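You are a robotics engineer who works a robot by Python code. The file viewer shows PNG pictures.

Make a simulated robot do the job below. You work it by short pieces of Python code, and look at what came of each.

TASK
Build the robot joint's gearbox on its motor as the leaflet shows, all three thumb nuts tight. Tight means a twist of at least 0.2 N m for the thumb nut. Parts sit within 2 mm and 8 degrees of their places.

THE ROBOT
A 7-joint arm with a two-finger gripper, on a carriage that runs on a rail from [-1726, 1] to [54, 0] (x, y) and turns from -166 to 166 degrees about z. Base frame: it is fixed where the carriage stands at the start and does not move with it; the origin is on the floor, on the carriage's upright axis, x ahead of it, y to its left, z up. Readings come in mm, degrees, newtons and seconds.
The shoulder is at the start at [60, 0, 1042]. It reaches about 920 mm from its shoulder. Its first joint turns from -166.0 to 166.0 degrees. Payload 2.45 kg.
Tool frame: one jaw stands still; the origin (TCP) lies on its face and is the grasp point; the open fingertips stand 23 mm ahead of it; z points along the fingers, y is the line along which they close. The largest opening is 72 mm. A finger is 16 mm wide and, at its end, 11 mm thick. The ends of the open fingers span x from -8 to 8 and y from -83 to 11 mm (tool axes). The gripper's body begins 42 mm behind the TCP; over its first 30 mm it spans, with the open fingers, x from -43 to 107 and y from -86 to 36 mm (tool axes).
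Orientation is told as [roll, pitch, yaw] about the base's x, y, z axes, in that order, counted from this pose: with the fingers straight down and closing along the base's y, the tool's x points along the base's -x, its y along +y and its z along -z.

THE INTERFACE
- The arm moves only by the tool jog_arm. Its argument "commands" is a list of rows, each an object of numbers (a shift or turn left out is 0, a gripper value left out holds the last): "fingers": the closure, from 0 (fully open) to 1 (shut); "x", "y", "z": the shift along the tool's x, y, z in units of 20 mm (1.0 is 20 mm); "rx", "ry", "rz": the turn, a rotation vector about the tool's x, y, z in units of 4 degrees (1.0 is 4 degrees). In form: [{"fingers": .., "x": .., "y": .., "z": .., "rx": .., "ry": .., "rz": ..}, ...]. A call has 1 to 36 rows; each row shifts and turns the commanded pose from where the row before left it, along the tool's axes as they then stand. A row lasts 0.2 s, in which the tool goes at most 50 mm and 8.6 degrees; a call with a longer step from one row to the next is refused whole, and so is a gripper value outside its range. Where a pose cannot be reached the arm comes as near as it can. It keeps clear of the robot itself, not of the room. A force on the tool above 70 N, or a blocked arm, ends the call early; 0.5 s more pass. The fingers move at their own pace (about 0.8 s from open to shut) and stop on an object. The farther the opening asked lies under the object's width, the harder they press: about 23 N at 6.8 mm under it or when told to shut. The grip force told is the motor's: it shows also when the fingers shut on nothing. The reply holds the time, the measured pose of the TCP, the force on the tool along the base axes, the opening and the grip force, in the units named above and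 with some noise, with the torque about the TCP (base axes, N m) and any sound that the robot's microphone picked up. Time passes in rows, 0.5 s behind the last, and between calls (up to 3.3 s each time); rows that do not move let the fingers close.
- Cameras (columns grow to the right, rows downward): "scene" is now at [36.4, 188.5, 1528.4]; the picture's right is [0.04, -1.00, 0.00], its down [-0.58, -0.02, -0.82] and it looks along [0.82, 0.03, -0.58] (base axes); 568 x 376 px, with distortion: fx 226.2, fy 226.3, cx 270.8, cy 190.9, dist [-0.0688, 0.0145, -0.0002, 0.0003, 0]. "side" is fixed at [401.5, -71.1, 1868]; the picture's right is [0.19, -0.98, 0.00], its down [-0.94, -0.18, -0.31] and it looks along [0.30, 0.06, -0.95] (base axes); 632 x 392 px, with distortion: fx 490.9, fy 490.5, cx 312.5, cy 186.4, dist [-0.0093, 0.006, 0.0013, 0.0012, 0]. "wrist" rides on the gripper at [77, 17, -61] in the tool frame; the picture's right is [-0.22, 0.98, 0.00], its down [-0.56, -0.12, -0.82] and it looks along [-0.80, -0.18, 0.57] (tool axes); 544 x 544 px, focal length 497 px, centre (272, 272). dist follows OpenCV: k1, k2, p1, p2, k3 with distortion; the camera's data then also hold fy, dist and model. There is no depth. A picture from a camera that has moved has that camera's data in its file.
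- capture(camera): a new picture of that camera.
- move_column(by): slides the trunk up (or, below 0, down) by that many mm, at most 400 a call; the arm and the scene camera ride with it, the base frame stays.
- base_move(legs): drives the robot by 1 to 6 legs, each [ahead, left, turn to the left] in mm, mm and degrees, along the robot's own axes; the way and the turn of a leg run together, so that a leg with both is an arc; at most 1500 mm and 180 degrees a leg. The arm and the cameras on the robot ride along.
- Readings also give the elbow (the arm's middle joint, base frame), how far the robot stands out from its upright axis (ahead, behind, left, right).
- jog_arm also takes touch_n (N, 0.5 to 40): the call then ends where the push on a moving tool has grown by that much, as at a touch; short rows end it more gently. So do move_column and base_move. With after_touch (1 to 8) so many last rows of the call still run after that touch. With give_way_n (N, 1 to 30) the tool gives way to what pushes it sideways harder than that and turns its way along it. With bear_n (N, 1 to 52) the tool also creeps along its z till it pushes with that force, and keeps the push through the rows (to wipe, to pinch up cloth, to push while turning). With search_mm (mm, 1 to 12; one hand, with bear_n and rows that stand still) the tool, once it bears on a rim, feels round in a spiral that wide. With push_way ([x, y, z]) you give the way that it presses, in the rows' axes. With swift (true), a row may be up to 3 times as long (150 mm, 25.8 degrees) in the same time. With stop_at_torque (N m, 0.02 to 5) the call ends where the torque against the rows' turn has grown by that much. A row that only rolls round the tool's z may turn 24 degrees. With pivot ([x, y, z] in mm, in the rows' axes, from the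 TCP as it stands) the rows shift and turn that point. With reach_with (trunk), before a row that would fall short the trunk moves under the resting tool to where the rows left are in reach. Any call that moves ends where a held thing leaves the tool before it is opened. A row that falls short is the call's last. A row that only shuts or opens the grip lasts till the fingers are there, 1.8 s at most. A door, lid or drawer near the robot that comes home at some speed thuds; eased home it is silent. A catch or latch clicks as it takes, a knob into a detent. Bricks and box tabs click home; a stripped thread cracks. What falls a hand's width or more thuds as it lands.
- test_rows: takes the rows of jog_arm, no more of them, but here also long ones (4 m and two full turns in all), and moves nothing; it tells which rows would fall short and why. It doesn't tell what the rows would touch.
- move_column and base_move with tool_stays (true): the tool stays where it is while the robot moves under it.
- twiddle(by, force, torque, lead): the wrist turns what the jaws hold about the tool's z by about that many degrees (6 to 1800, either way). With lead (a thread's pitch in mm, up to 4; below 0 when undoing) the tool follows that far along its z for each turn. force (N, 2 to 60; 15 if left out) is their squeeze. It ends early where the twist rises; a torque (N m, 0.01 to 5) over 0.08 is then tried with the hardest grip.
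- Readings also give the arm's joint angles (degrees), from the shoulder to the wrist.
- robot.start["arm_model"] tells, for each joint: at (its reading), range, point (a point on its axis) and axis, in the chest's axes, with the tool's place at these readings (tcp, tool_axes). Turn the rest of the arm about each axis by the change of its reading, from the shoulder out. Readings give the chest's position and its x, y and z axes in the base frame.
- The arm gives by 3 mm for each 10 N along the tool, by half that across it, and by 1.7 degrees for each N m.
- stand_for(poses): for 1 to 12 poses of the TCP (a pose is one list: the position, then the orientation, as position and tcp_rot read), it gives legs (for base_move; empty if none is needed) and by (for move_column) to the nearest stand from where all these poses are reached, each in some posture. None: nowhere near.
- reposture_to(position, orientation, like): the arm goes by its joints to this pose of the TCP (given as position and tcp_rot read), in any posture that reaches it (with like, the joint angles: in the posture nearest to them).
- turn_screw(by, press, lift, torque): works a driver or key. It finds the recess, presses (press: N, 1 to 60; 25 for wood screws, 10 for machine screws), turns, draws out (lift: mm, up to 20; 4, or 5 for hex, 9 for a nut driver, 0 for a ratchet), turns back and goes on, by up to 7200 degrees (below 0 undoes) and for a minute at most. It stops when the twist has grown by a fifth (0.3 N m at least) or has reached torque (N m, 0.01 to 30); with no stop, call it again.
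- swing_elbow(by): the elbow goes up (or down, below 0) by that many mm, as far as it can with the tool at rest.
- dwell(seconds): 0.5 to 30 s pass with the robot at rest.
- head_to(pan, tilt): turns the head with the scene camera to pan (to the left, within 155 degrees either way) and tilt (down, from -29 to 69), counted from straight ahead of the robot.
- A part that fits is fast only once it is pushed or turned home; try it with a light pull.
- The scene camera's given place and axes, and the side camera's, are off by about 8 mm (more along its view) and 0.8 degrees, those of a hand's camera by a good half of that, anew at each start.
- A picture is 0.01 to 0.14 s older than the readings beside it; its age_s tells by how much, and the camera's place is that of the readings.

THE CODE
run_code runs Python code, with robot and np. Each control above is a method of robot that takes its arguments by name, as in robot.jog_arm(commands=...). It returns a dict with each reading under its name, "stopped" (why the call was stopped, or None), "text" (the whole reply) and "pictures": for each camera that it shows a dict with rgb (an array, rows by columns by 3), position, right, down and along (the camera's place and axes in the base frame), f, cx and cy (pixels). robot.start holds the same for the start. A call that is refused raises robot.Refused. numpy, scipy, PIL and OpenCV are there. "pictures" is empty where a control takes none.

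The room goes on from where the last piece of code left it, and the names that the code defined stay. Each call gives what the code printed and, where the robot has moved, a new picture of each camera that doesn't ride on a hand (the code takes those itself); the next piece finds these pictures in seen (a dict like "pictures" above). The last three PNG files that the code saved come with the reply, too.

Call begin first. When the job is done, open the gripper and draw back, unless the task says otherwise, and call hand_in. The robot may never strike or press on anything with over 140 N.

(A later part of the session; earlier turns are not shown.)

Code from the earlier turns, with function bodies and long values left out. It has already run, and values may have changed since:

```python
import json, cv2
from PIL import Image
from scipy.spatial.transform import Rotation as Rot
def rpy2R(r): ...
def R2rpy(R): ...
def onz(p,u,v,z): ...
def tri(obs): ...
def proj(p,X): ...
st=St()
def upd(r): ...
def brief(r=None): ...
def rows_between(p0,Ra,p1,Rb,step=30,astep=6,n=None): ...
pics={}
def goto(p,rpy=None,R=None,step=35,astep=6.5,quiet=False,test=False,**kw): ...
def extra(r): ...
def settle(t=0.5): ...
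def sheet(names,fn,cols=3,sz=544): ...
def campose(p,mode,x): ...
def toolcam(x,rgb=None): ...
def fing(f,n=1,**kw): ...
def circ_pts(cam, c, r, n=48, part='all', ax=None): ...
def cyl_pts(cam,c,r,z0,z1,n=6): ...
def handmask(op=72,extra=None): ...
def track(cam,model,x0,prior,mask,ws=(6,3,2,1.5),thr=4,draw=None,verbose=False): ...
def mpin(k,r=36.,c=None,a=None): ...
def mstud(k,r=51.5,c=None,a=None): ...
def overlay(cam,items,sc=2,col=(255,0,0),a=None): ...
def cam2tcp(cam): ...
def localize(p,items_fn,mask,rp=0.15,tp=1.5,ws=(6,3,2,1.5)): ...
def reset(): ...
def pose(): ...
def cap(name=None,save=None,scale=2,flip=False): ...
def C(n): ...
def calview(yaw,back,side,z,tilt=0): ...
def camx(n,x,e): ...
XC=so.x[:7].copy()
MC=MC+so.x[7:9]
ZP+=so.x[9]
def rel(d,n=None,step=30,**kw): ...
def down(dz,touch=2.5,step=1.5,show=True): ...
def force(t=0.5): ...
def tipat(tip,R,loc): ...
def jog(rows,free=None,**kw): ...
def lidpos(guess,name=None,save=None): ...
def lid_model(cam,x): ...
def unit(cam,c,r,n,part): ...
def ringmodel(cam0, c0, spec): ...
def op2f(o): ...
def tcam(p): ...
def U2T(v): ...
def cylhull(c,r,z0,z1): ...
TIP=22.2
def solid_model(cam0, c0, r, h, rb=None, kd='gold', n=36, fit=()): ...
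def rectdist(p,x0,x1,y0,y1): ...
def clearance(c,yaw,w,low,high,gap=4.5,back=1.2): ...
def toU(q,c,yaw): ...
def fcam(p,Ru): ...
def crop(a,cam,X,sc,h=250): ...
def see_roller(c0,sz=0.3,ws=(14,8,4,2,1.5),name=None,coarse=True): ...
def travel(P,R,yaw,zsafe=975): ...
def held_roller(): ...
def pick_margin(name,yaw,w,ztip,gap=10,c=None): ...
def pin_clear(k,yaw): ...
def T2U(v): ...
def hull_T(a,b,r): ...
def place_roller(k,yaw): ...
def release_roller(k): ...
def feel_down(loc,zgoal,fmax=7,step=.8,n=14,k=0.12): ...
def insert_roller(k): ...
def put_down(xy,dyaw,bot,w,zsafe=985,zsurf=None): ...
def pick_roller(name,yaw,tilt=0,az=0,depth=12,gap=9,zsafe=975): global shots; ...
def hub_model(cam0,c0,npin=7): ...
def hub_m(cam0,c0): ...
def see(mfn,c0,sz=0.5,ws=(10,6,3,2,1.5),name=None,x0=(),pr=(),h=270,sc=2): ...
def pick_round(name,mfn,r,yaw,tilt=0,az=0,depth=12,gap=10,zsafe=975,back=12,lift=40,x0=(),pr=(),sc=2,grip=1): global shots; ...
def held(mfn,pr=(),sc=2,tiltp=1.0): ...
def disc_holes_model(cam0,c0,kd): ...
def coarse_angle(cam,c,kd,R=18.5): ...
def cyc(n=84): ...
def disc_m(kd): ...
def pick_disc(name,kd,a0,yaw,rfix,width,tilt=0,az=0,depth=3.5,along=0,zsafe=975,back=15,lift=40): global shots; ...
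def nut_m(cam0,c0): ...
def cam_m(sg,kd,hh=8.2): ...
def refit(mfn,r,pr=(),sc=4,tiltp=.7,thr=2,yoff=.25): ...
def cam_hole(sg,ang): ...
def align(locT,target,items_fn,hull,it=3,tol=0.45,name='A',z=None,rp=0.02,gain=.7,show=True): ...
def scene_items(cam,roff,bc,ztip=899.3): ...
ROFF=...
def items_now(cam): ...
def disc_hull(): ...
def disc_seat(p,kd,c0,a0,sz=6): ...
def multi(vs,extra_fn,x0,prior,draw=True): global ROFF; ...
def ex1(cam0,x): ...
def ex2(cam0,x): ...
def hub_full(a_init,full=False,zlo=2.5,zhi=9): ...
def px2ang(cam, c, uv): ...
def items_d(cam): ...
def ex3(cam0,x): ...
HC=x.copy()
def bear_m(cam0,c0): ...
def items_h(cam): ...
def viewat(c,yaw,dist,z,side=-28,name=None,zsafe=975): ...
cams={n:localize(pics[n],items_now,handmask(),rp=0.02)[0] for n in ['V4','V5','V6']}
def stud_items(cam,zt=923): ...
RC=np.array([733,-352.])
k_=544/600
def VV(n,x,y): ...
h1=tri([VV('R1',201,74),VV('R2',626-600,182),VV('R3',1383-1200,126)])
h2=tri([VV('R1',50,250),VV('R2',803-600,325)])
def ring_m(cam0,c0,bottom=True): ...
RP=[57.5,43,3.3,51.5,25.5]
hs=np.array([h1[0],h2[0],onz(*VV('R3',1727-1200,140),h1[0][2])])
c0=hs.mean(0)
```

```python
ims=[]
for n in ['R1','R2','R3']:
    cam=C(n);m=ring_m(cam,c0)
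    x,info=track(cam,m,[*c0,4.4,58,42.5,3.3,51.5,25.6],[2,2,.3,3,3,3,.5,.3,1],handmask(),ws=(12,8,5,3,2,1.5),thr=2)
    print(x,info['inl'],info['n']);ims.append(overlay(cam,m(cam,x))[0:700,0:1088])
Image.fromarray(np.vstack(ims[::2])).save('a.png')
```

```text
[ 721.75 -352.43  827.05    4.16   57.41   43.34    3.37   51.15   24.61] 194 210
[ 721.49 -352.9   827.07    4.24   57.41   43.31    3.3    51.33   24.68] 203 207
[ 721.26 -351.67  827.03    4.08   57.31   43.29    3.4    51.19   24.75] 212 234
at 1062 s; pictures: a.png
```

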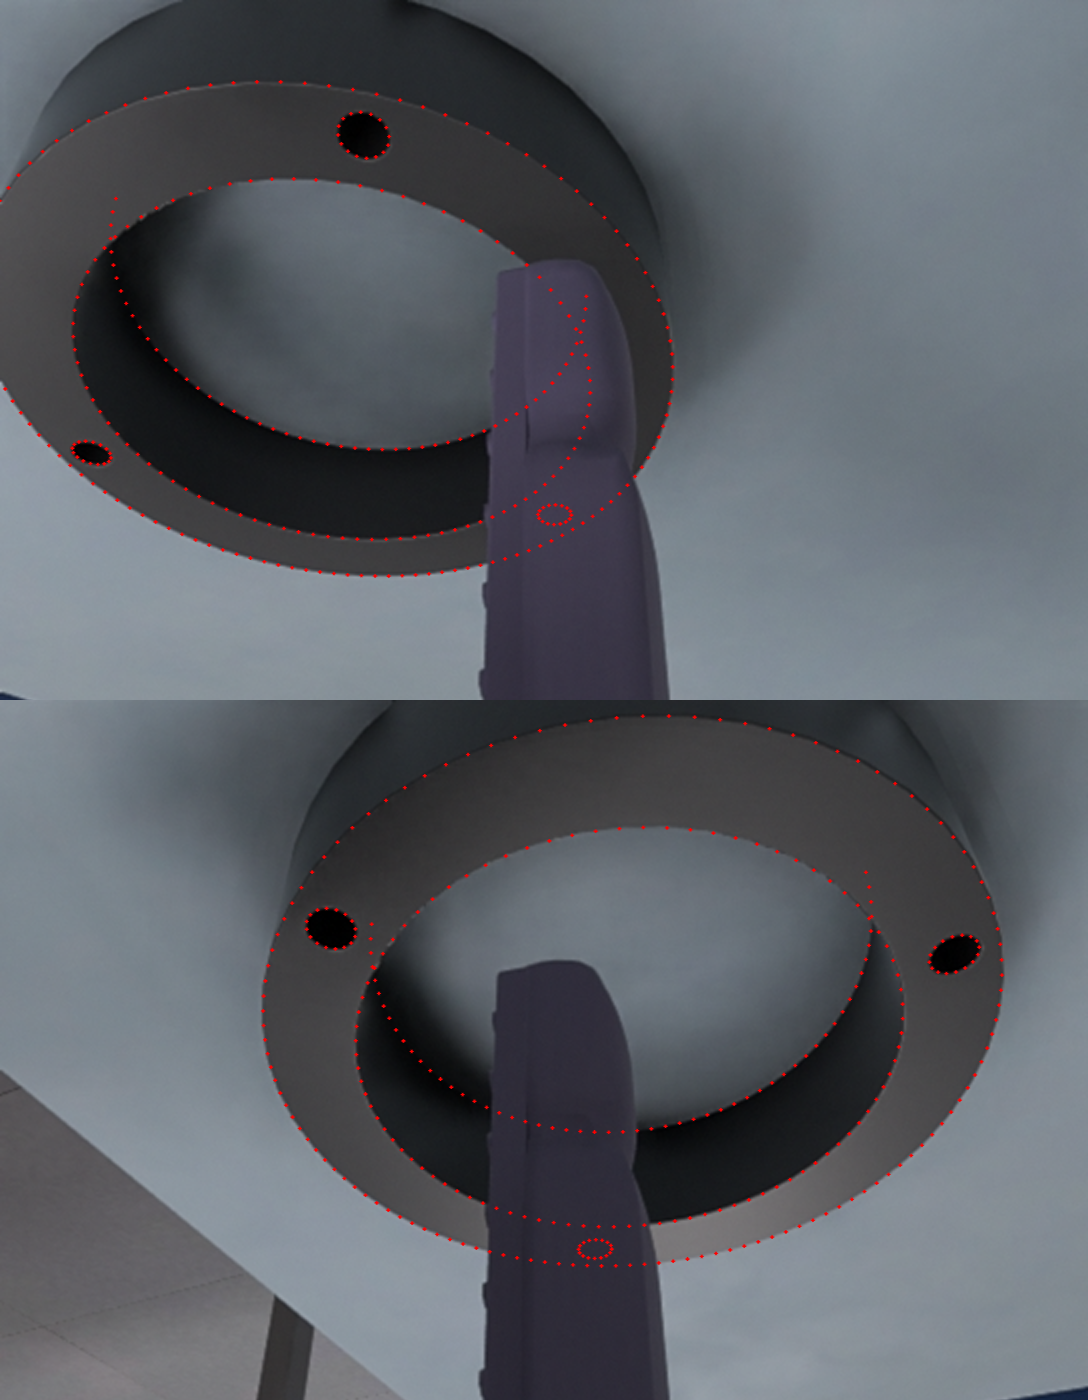

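```python
RP=[57.5,43.42,3.35,51.4,24.8]
print([np.degrees(np.arctan2(*(mpin(k)-MC)[::-1])).round(1) for k in range(8)])
c=np.array([721.5,-352.3,826.7]);ang=4.17
yawR=ang+120+30+90-360;R=rpy2R([0,0,yawR]);ey=R[:,1];print(yawR,ey)
def atR(c,side,up=0,depth=11): return c[:3]-[0,0,depth-up]-ey*(42.7-side)+[0,0,TIP]
fing(op2f(28))
travel(atR(c,5,11+10),R,yawR,zsafe=875)
shots=[]
x,info=see(ring_m,c,x0=[ang],pr=[1],sc=2)
cam=campose(cap('x'),'tcp',XC);Image.fromarray(overlay(cam,ring_m(cam,x[:3])(cam,x))).save('a.png')
```

```text
[np.float64(-0.0), np.float64(45.0), np.float64(90.0), np.float64(135.0), np.float64(180.0), np.float64(-135.0), np.float64(-90.0), np.float64(-45.0)]
-115.82999999999998 [ 0.9  -0.44  0.  ]
  seen [ 722.13 -352.42  827.1     4.12] 121 / 125 in tool [ 0.11 38.3  31.8 ]
at 1065 s; pictures: scene, side, a.png
```

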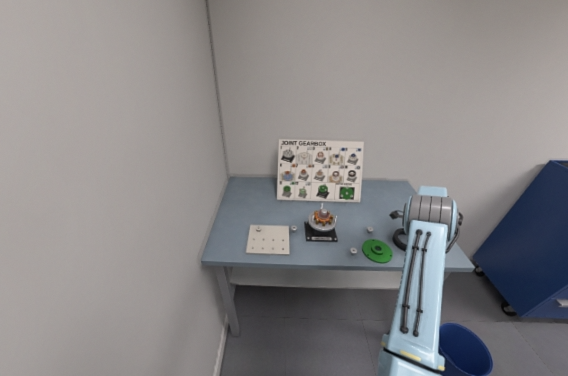

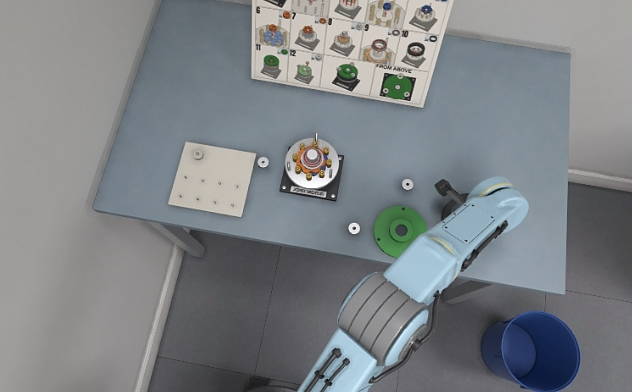

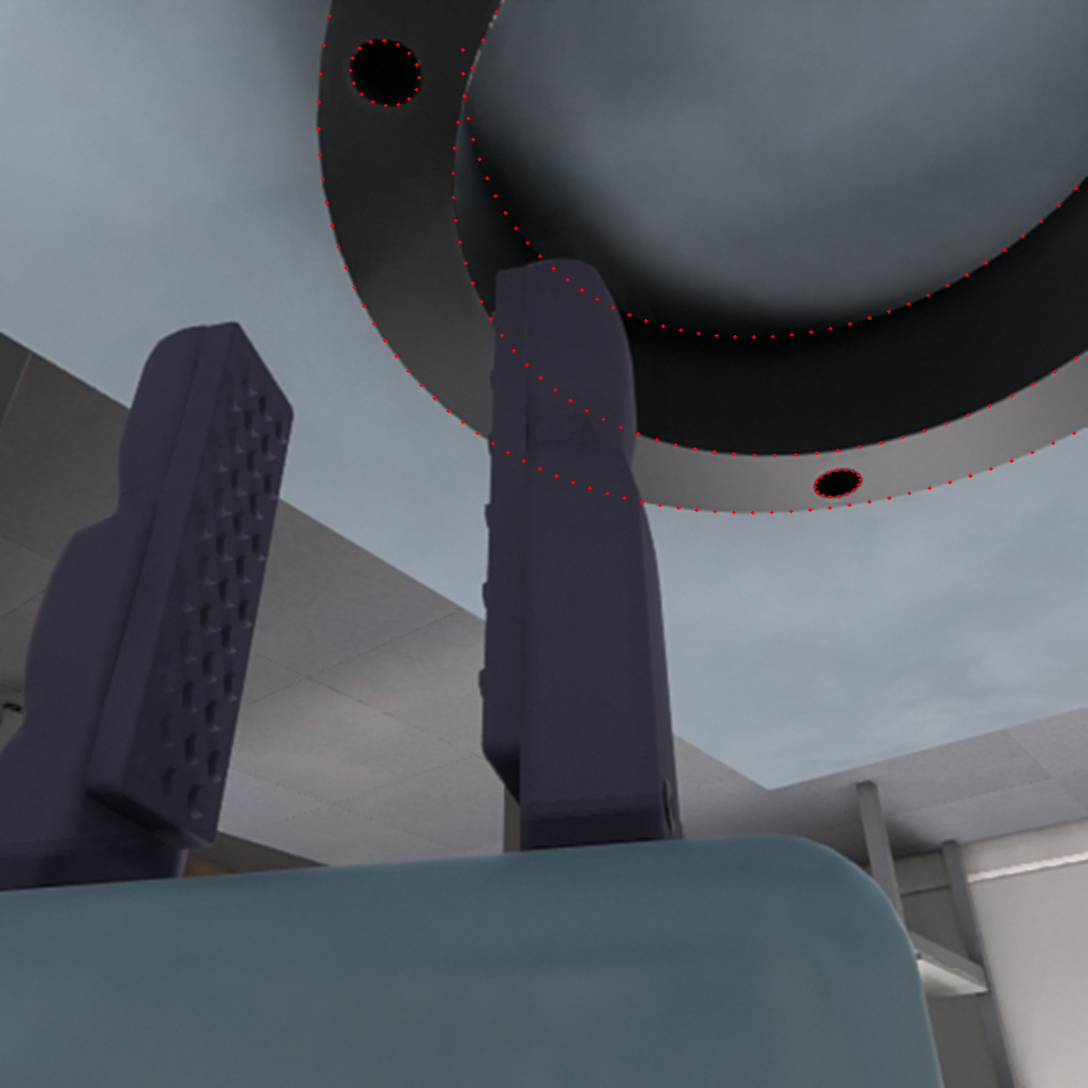

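```python
rr=goto(atR(x,3.5,0,12),R=R,quiet=True,step=3,touch_n=3);assert not rr['stopped']
x,info=see(ring_m,x[:3],ws=(6,3,2,1.5),x0=x[3:],pr=[1])
goto(atR(x,0.5,0,12),R=R,quiet=True,step=1.5)
fing(op2f(16),1);fing(1,2);brief();F0=force();T0=np.array(st.r['torque']);print(F0,T0)
x,info=see(ring_m,x[:3],ws=(6,3,2,1.5),x0=x[3:],pr=[1])
st.hold=dict(Ru=st.R.copy(),yaw=yawR,topT=st.R.T@(x[:3]-st.P),x=x[3:],height=24.8)
rel([0,0,12],n=6);print(force(),st.r['torque'],st.r['opening'])
def ring_held(show=True,tp=2,thr=2):
    h=st.hold;settle();p=cap('held');cam=fcam(p,h['Ru']);ey=h['Ru'][:,1];ex=np.cross(ey,[0,0,1.])
    c0=h['Ru']@h['topT'];m0=ring_m(cam,c0)
    def geo(x):
        c=c0+ex*x[0]+ey*x[1]+[0,0,x[2]];return c,Rot.from_rotvec(ey*x[3]+ex*x[4],degrees=True).as_matrix()
    def m(cam,x):
        c,Rr=geo(x);return [((P-c)@Rr.T+c,t,N,k,s_) for P,t,N,k,s_ in m0(cam,[*c,x[5]])]
    x,info=track(cam,m,[0,0,0,*h.get('tl',[0,0]),h['x'][0]],[1,.6,2,tp,tp,1],handmask(st.r['opening']),ws=(10,6,4,3,2,1.5),thr=thr)
    c,Rr=geo(x);h['topT']=h['Ru'].T@c;h['Rr']=Rr;h['x']=x[5:];h['tl']=x[3:5];h['bot']=h['Ru'].T@(c+Rr@[0,0,-h['height']])
    print('  held',x,info['inl'],'/',info['n'],'top',h['topT'],'open',st.r['opening'])
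    if show: Image.fromarray(overlay(cam,m(cam,x))).save('a.png')
    return x
ring_held()
```

```text
seen [ 721.73 -352.05  827.52    4.11] 104 / 111 in tool [ 0.36 38.4   9.95]
t 1069.4 pos [684.2, -333.5, 837.7] rot [-0.3, -0.1, -115.9] F [-1.0, -0.3, -0.8] T [-0.02, 0.03, -0.07] open 14.4 ff 23.3  
[-0.95  0.17  0.39] [-0.08 -0.01 -0.02]
  seen [ 722.73 -352.1   827.08    4.58] 92 / 96 in tool [ 0.46 42.96 10.83]
[-0.23 -0.38 -2.81] [0.03, 0.14, 0.02] 14.4
  held [ 0.06 -0.07 -0.46  0.08 -0.1   4.82] 100 / 107 top [ 0.4  42.89 11.3 ] open 14.4
at 1073 s; pictures: scene, side, a.png
```

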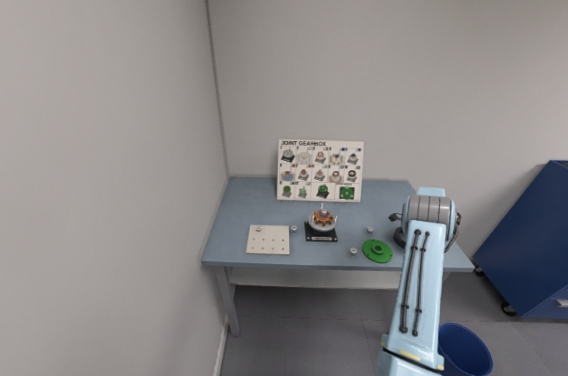

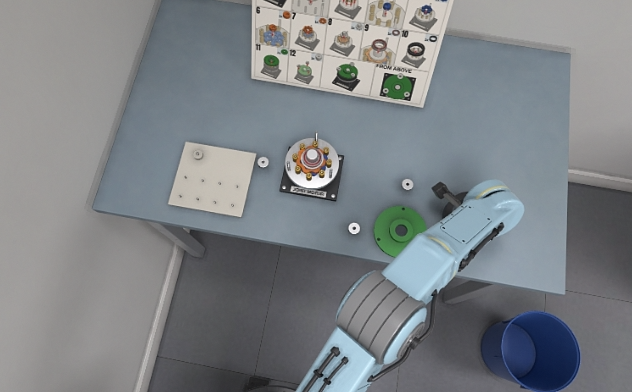

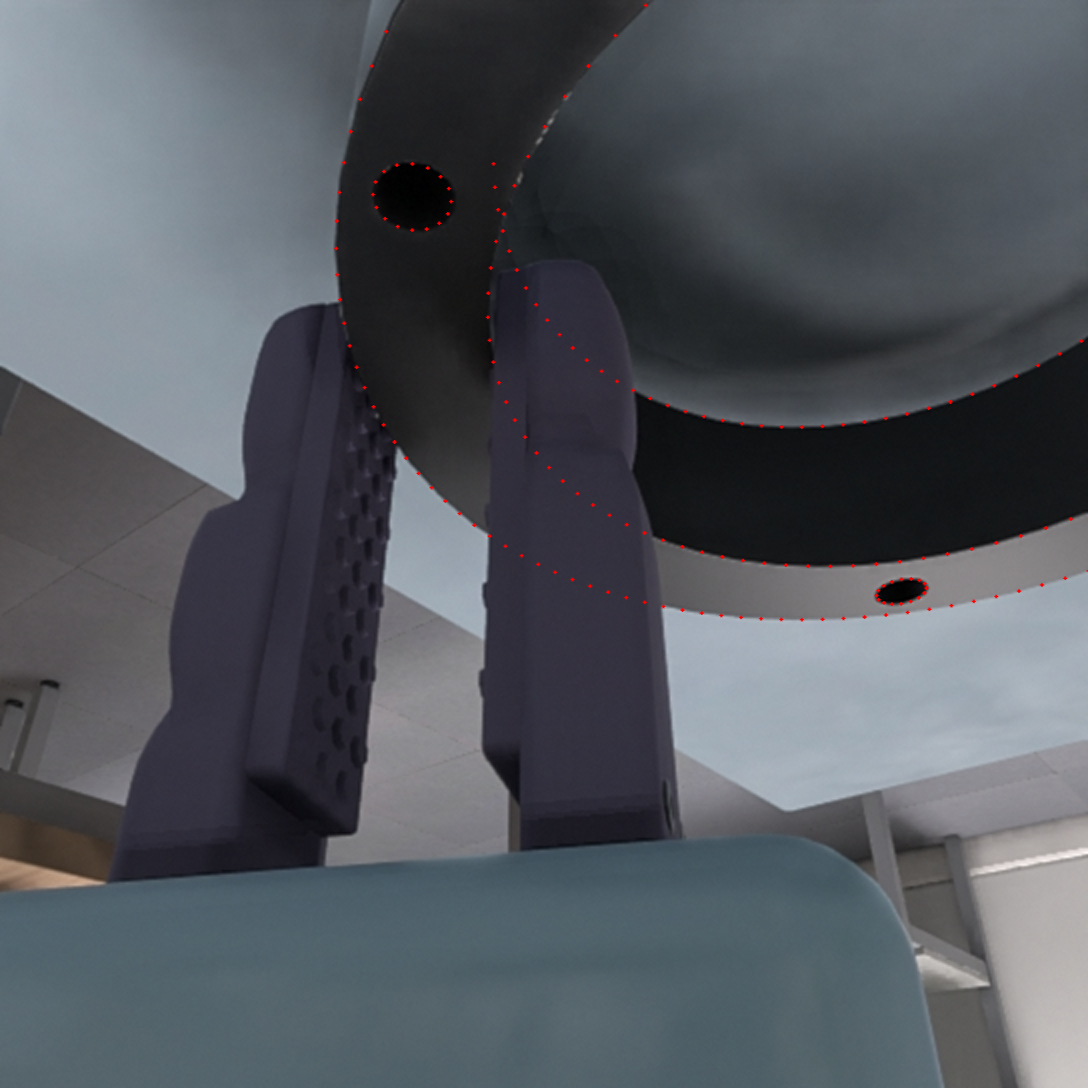

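```python
rel([0,0,60],step=15)
h=st.hold
def ring_mask():
    tc=toolcam(XC);m=np.zeros((544,544),np.uint8);t=h['topT']
    for a in np.radians(np.arange(0,360,5)):
        P=np.array([[t[0]+r*np.cos(b),t[1]+r*np.sin(b),t[2]+z] for r in(43.2,57.7) for b in(a,a+np.radians(5.5)) for z in(0,25)])
        if ((P-tc['position'])@tc['along']).min()<15: continue
        cv2.fillConvexPoly(m,cv2.convexHull(proj(tc,P).astype(np.int32)),1)
    return cv2.dilate(m,np.ones((7,7),np.uint8))|handmask(st.r['opening'])
dy=240-(120+h['x'][0]);yawP=h['yaw']+dy;print(yawP)
RP_=Rot.from_euler('z',dy,degrees=True).as_matrix()@h['Ru']
travel(np.array([*MC,945])-RP_@h['bot'],RP_,yawP,zsafe=990)
ring_held()
def items_s(cam):
    out=scene_items(cam,ROFF,None)+[(*circ_pts(cam,[*MC,ZP],57.5,140,'near'),'gray',0)][:0]
    for k in range(3): out.append((*cyl_pts(cam,mstud(k),2.9,ZP+24,920,8),'gray',0))
    return out
p=cap('A');c2,x,info=localize(p,items_s,ring_mask(),rp=0.02);print(x,info['inl'],info['n'])
Image.fromarray(overlay(c2,items_s(c2))).save('b.png')
```

```text
-0.6535387680710727
  held [-0.1   0.06 -0.16  0.14 -0.37  4.81] 103 / 110 top [ 0.5  42.95 11.46] open 14.4
[-0.06  0.07  1.58 -0.01  0.    0.01] 56 65
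at 1081 s; pictures: scene, side, a.png, b.png
```

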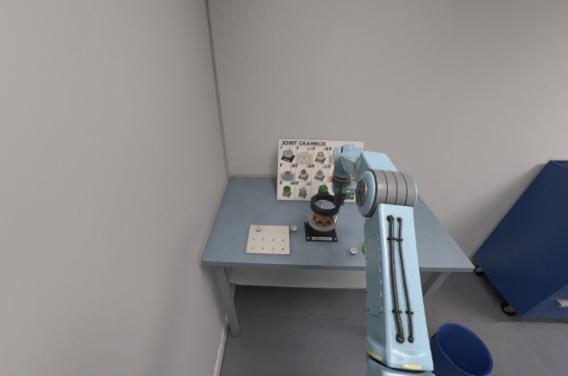

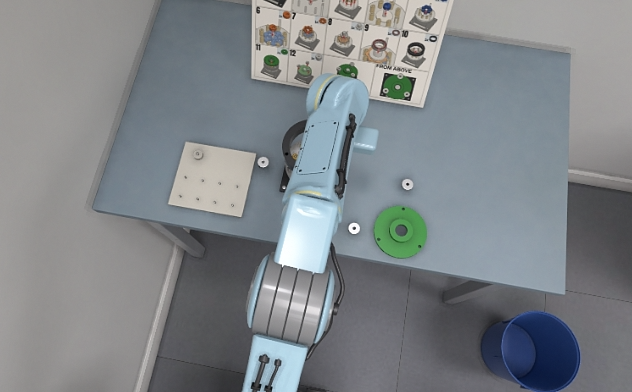

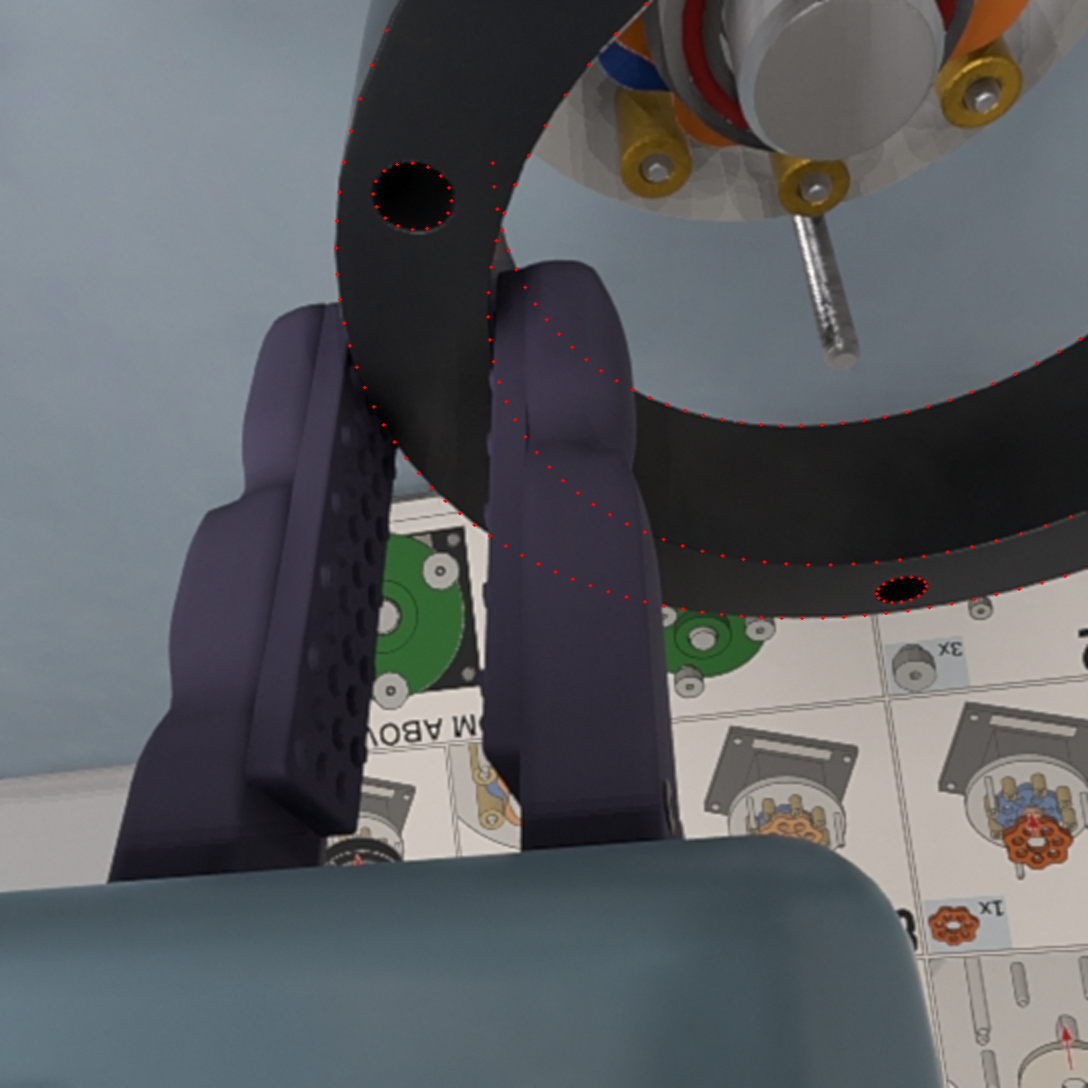

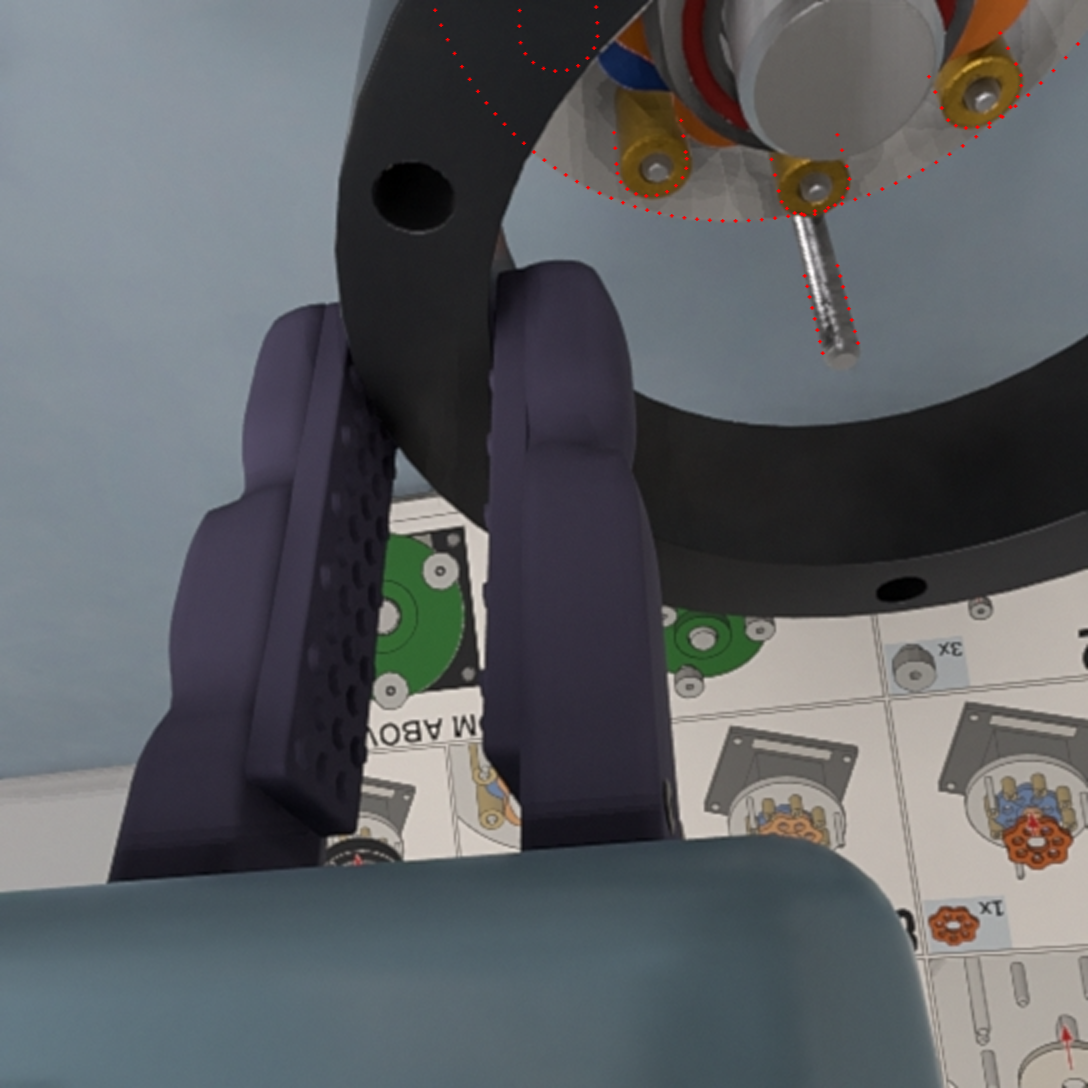

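```python
def holesT():
    h=st.hold;c=h['Ru']@h['topT']
    return np.array([h['Ru'].T@(c+h['Rr']@np.array([*(mstud(k,51.5,np.zeros(2),h['x'][0])),-h['height']])) for k in range(3)])
def check3(items_fn,mask,rp=0.02,show=True):
    settle();p=cap('A');c2,x,info=localize(p,items_fn,mask,rp=rp)
    P,R=cam2tcp(c2);H=holesT()@R.T+P
    S=np.array([mstud(k) for k in range(3)]);idx=[np.linalg.norm(S-q[:2],axis=1).argmin() for q in H];S=S[idx]
    E=S-H[:,:2];cH=H.mean(0);d=H[:,:2]-cH[:2];da=np.degrees(np.mean((d[:,0]*E[:,1]-d[:,1]*E[:,0])/51.5**2))
    print('  centre',cH,'err',E.mean(0),'dyaw %.2f'%da,'z',H[:,2],idx,'rpy',R2rpy(R),'corr',x,info['inl'],'/',info['n'])
    if show: Image.fromarray(overlay(c2,items_fn(c2))).save('b.png')
    return cH,E.mean(0),da,P,R
cH,e,da,P_,R_=check3(items_s,ring_mask())
rel([e[0],e[1],928-cH[2]],n=6)
ring_held(False)
for rp in(0.02,0.1,0.3): cH,e,da,P_,R_=check3(items_s,ring_mask(),rp)
brief()
```

```text
centre [768.73   4.45 943.81] err [0.52 0.38] dyaw 0.05 z [943.87 943.9  943.67] [np.int64(1), np.int64(2), np.int64(0)] rpy [ 0.37  0.04 -0.7 ] corr [ 0.29  0.69  1.3  -0.32  0.    0.  ] 58 / 77
  held [ 0.   -0.02 -0.01  0.15 -0.37  4.83] 100 / 107 top [ 0.5  42.93 11.47] open 14.4
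  centre [769.46   5.33 929.12] err [-0.21 -0.5 ] dyaw -0.08 z [928.9  929.49 928.97] [np.int64(1), np.int64(2), np.int64(0)] rpy [ 0.01  0.04 -0.59] corr [ 0.18 -0.16 -0.08  0.01  0.   -0.01] 69 / 78
  centre [769.47   5.18 929.01] err [-0.22 -0.35] dyaw -0.30 z [928.78 929.31 928.93] [np.int64(1), np.int64(2), np.int64(0)] rpy [ 0.04 -0.05 -0.37] corr [ 0.06  0.01  0.06 -0.03  0.09 -0.23] 72 / 78
  centre [769.51   5.13 928.85] err [-0.25 -0.3 ] dyaw -0.40 z [928.67 929.06 928.81] [np.int64(1), np.int64(2), np.int64(0)] rpy [ 0.14 -0.09 -0.27] corr [-0.02  0.12  0.27 -0.12  0.13 -0.33] 72 / 75
t 1084.5 pos [769.4, -37.7, 965.1] rot [-0.1, 0.0, -0.6] F [0.3, -0.1, -3.4] T [-0.09, 0.03, 0.02] open 14.4 ff 22.9
at 1084 s; pictures: scene, side, b.png
```

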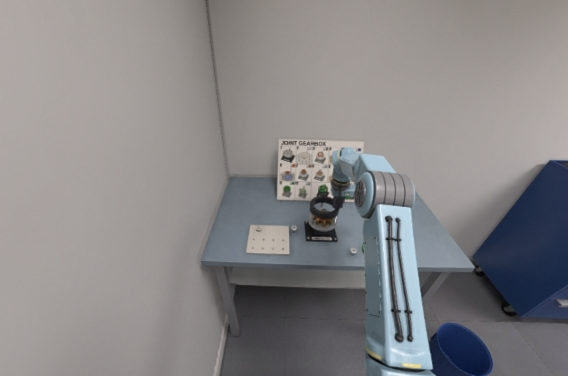

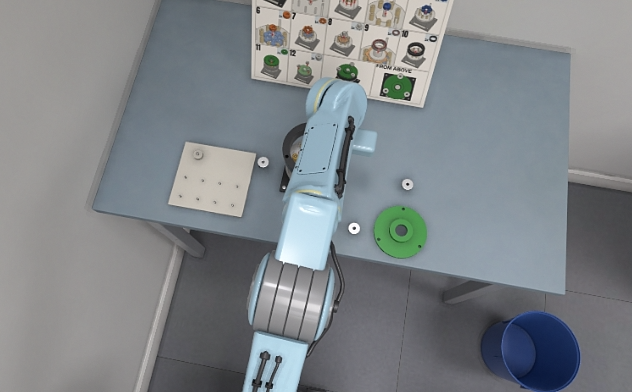

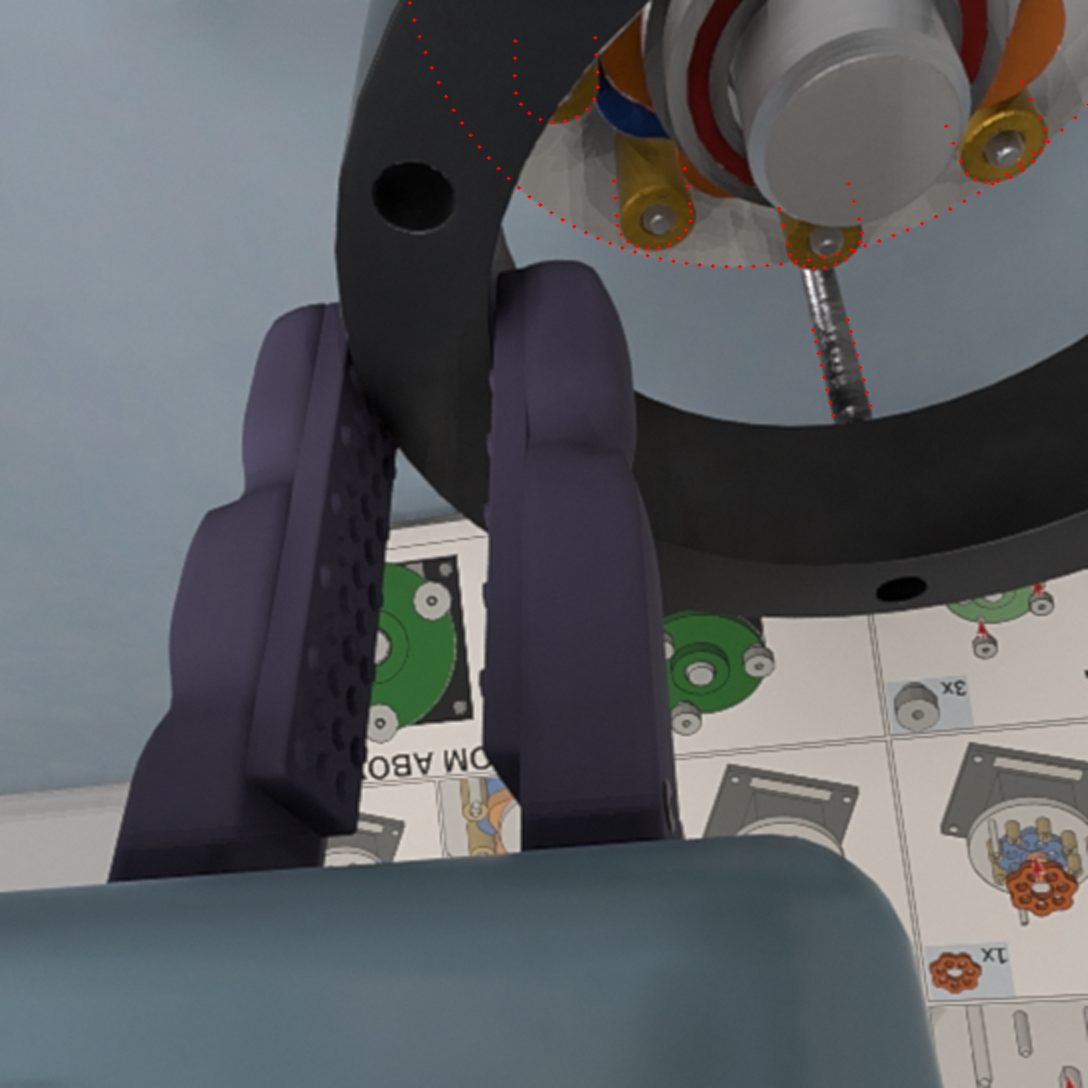

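```python
def nudge(e,da,dz,n=2):
    h=st.hold;cb=st.P+st.R@h['bot'];Rn=Rot.from_euler('z',da,degrees=True).as_matrix()@st.R
    Pn=cb+[e[0],e[1],dz]-Rn@h['bot'];jog(rows_between(st.P,st.R,Pn,Rn,n=n),free=True)
nudge([-0.2,-0.35],-0.15,-3.5)
for rp in(0.02,0.1): cH,e,da,P_,R_=check3(items_s,ring_mask(),rp)
Fr=force();print(Fr,st.r['torque'])
r=down(7,touch=2.5,step=.7);print(force(),st.r['torque'])
cH,e,da,P_,R_=check3(items_s,ring_mask(),.05)
```

```text
centre [768.57   5.12 924.41] err [ 0.68 -0.29] dyaw 0.04 z [924.17 924.78 924.27] [np.int64(1), np.int64(2), np.int64(0)] rpy [-0.    0.03 -0.71] corr [ 0.8  -0.2   1.1   0.01  0.   -0.02] 70 / 77
  centre [768.71   4.93 924.31] err [ 0.54 -0.11] dyaw -0.25 z [924.1  924.65 924.19] [np.int64(1), np.int64(2), np.int64(0)] rpy [ 0.04  0.01 -0.42] corr [ 0.48  0.01  1.25 -0.03  0.02 -0.31] 68 / 77
[ 0.31  0.2  -3.35] [-0.17, 0.01, 0.0]
t 1089.1 pos [769.5, -38.0, 954.4] rot [-0.1, 0.1, -0.6] F [-0.2, -0.8, -3.5] T [-0.13, 0.01, 0.0] open 14.4 ff 23.0  
[-0.13 -0.44 -2.89] [-0.07, 0.03, 0.03]
  centre [769.42   4.55 917.5 ] err [-0.16  0.28] dyaw -0.27 z [917.3  917.87 917.32] [np.int64(1), np.int64(2), np.int64(0)] rpy [ 0.01  0.07 -0.4 ] corr [-0.19  0.52  1.21 -0.01 -0.01 -0.34] 60 / 68
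at 1090 s; pictures: scene, side, b.png
```

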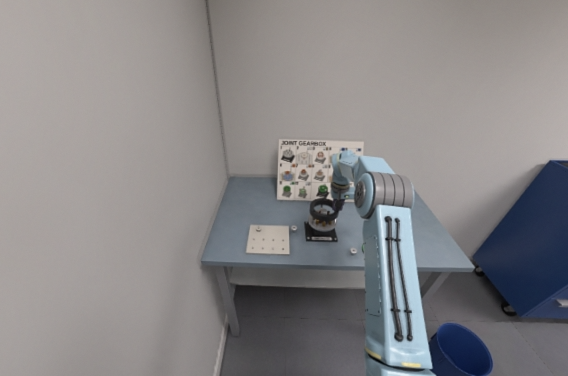

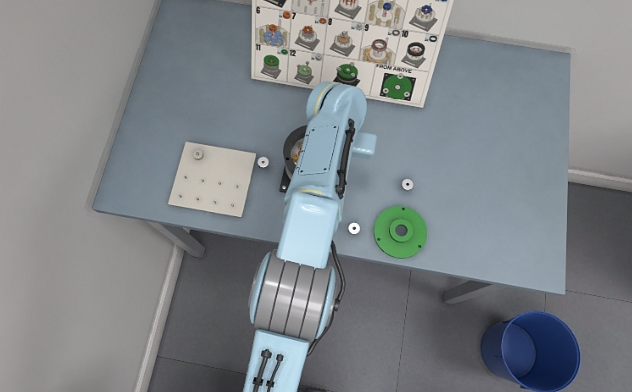

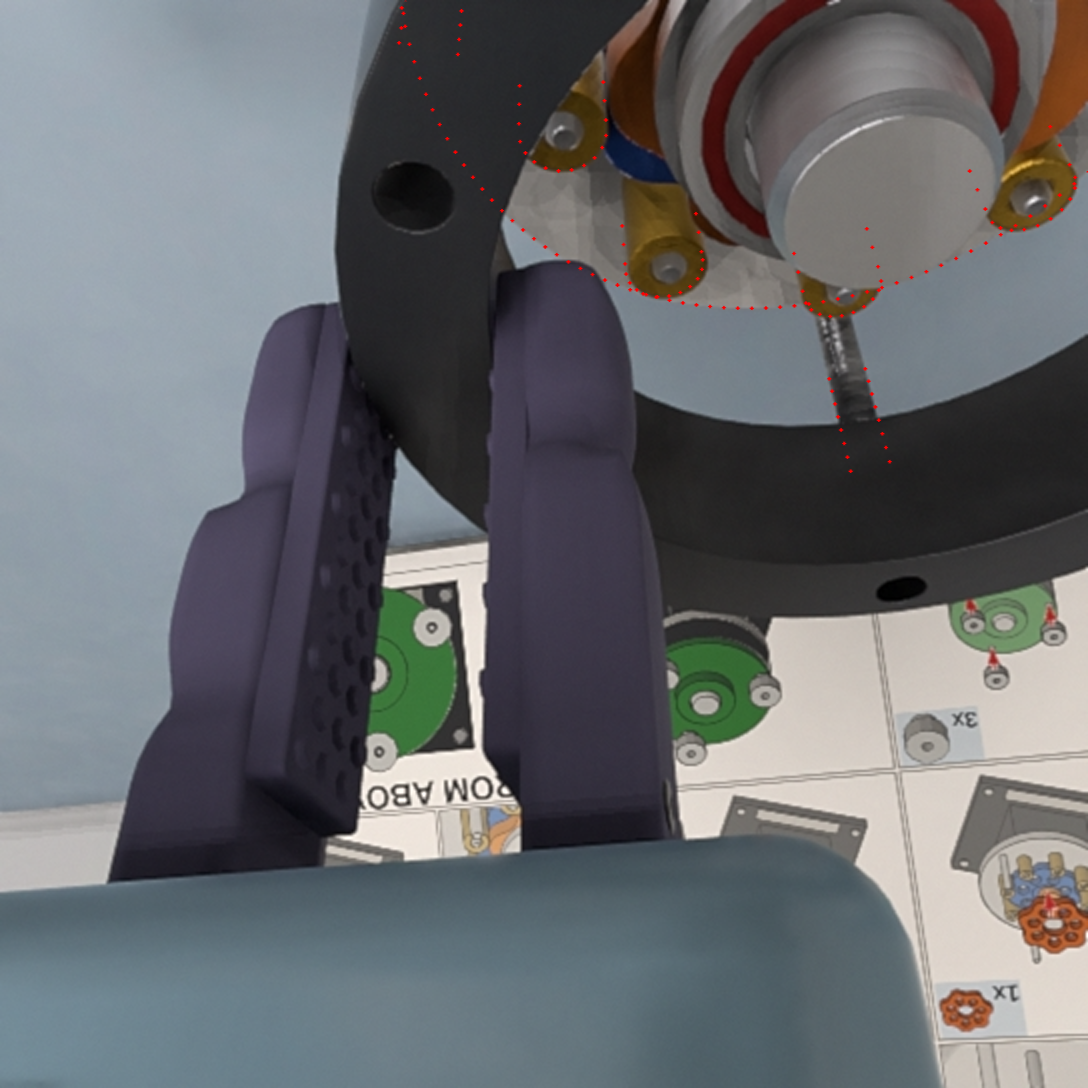

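```python
st.P=P_.copy()
r=down(18,touch=4,step=1.2);print(force(),st.r['torque'],st.P+st.R@h['bot'])
if not r['stopped']:
    r=down(12,touch=4,step=1);print(force(),st.r['torque'],st.P+st.R@h['bot'])
cap('a','a.png',1.6)
```

```text
t 1093.4 pos [769.7, -38.6, 935.9] rot [-0.1, 0.1, -0.6] F [-0.3, -0.2, -3.6] T [-0.12, 0.02, -0.02] open 14.4 ff 22.6  
[ 0.2   0.03 -3.12] [-0.14, -0.01, -0.01] [769.74   4.55 899.5 ]
t 1096.8 pos [768.5, -38.2, 923.4] rot [-0.1, 0.1, -0.5] F [-0.1, -0.5, -2.7] T [-0.13, 0.03, -0.03] open 14.4 ff 22.8  
[ 0.    0.34 -3.29] [-0.14, 0.01, 0.0] [769.16   4.47 888.  ]
at 1097 s; pictures: scene, side, a.png
```

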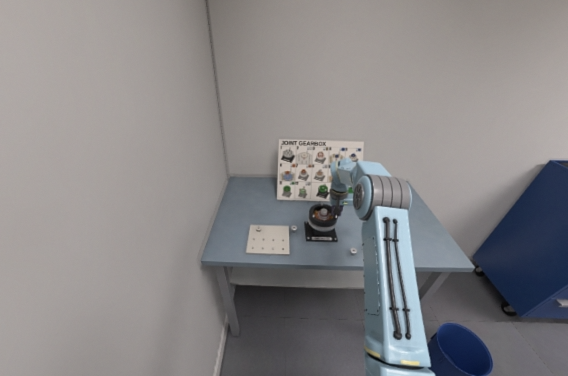

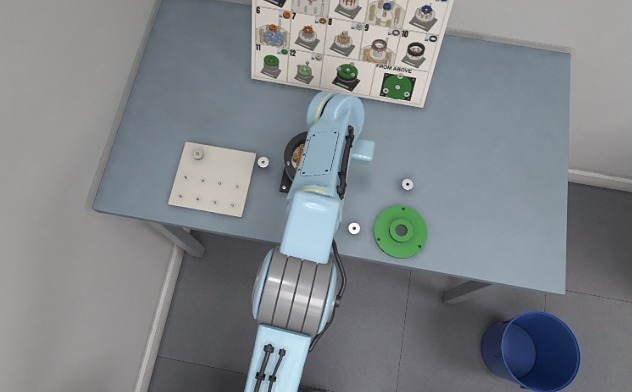

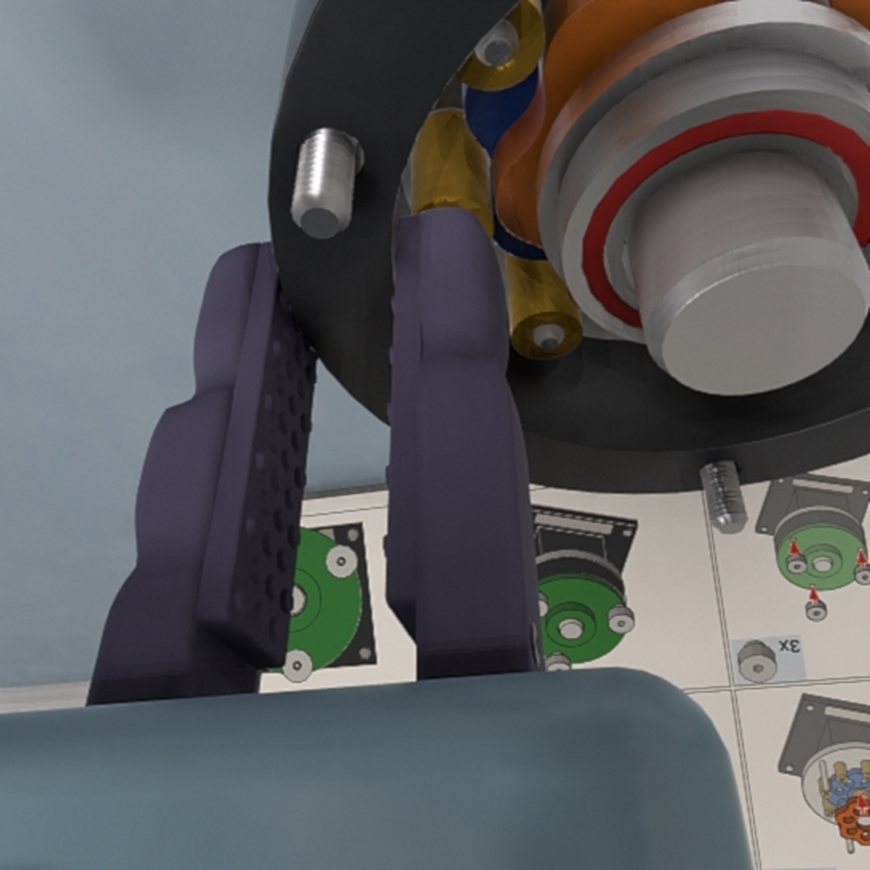

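```python
r=down(1.5,touch=2.5,step=.5)
r=fing(op2f(14.3),3);brief(r);extra(r);print(force(),st.r['torque']);cap('a1')
r=fing(op2f(20),3);brief(r);extra(r);print(force(),st.r['torque']);cap('a2')
rel(st.R[:,1]*2,n=2);settle();cap('a3')
r=rel([0,0,50],step=8);brief(r);extra(r);settle();cap('a4')
sheet(['a1','a2','a3','a4'],'a.png',2,700)
```

```text
t 1098.0 pos [768.6, -37.9, 922.9] rot [-0.1, 0.1, -0.5] F [0.1, -0.4, -3.4] T [-0.09, -0.02, 0.01] open 14.4 ff 23.4  
t 1098.8 pos [768.7, -37.4, 923.4] rot [-0.1, 0.1, -0.9] F [0.4, -0.7, 0.1] T [0.0, 0.0, 0.02] open 14.7 ff 1.0  
   >> mean force: [0.06, -0.43, -0.73]
[ 0.29 -0.44  0.74] [-0.04, 0.0, 0.0]
t 1100.3 pos [768.5, -37.4, 922.8] rot [0.1, 0.0, -0.9] F [1.1, -0.2, 0.2] T [-0.02, 0.02, 0.01] open 19.7 ff 0.0  
   >> mean force: [0.1, -0.2, 0.15]
[ 0.31 -0.09  0.15] [-0.01, 0.01, -0.01]
t 1103.8 pos [769.8, -34.9, 973.2] rot [0.1, 0.0, -1.0] F [0.2, 0.0, 0.1] T [0.02, -0.01, 0.0] open 19.7 ff 0.0
at 1104 s; pictures: scene, side, a.png
```

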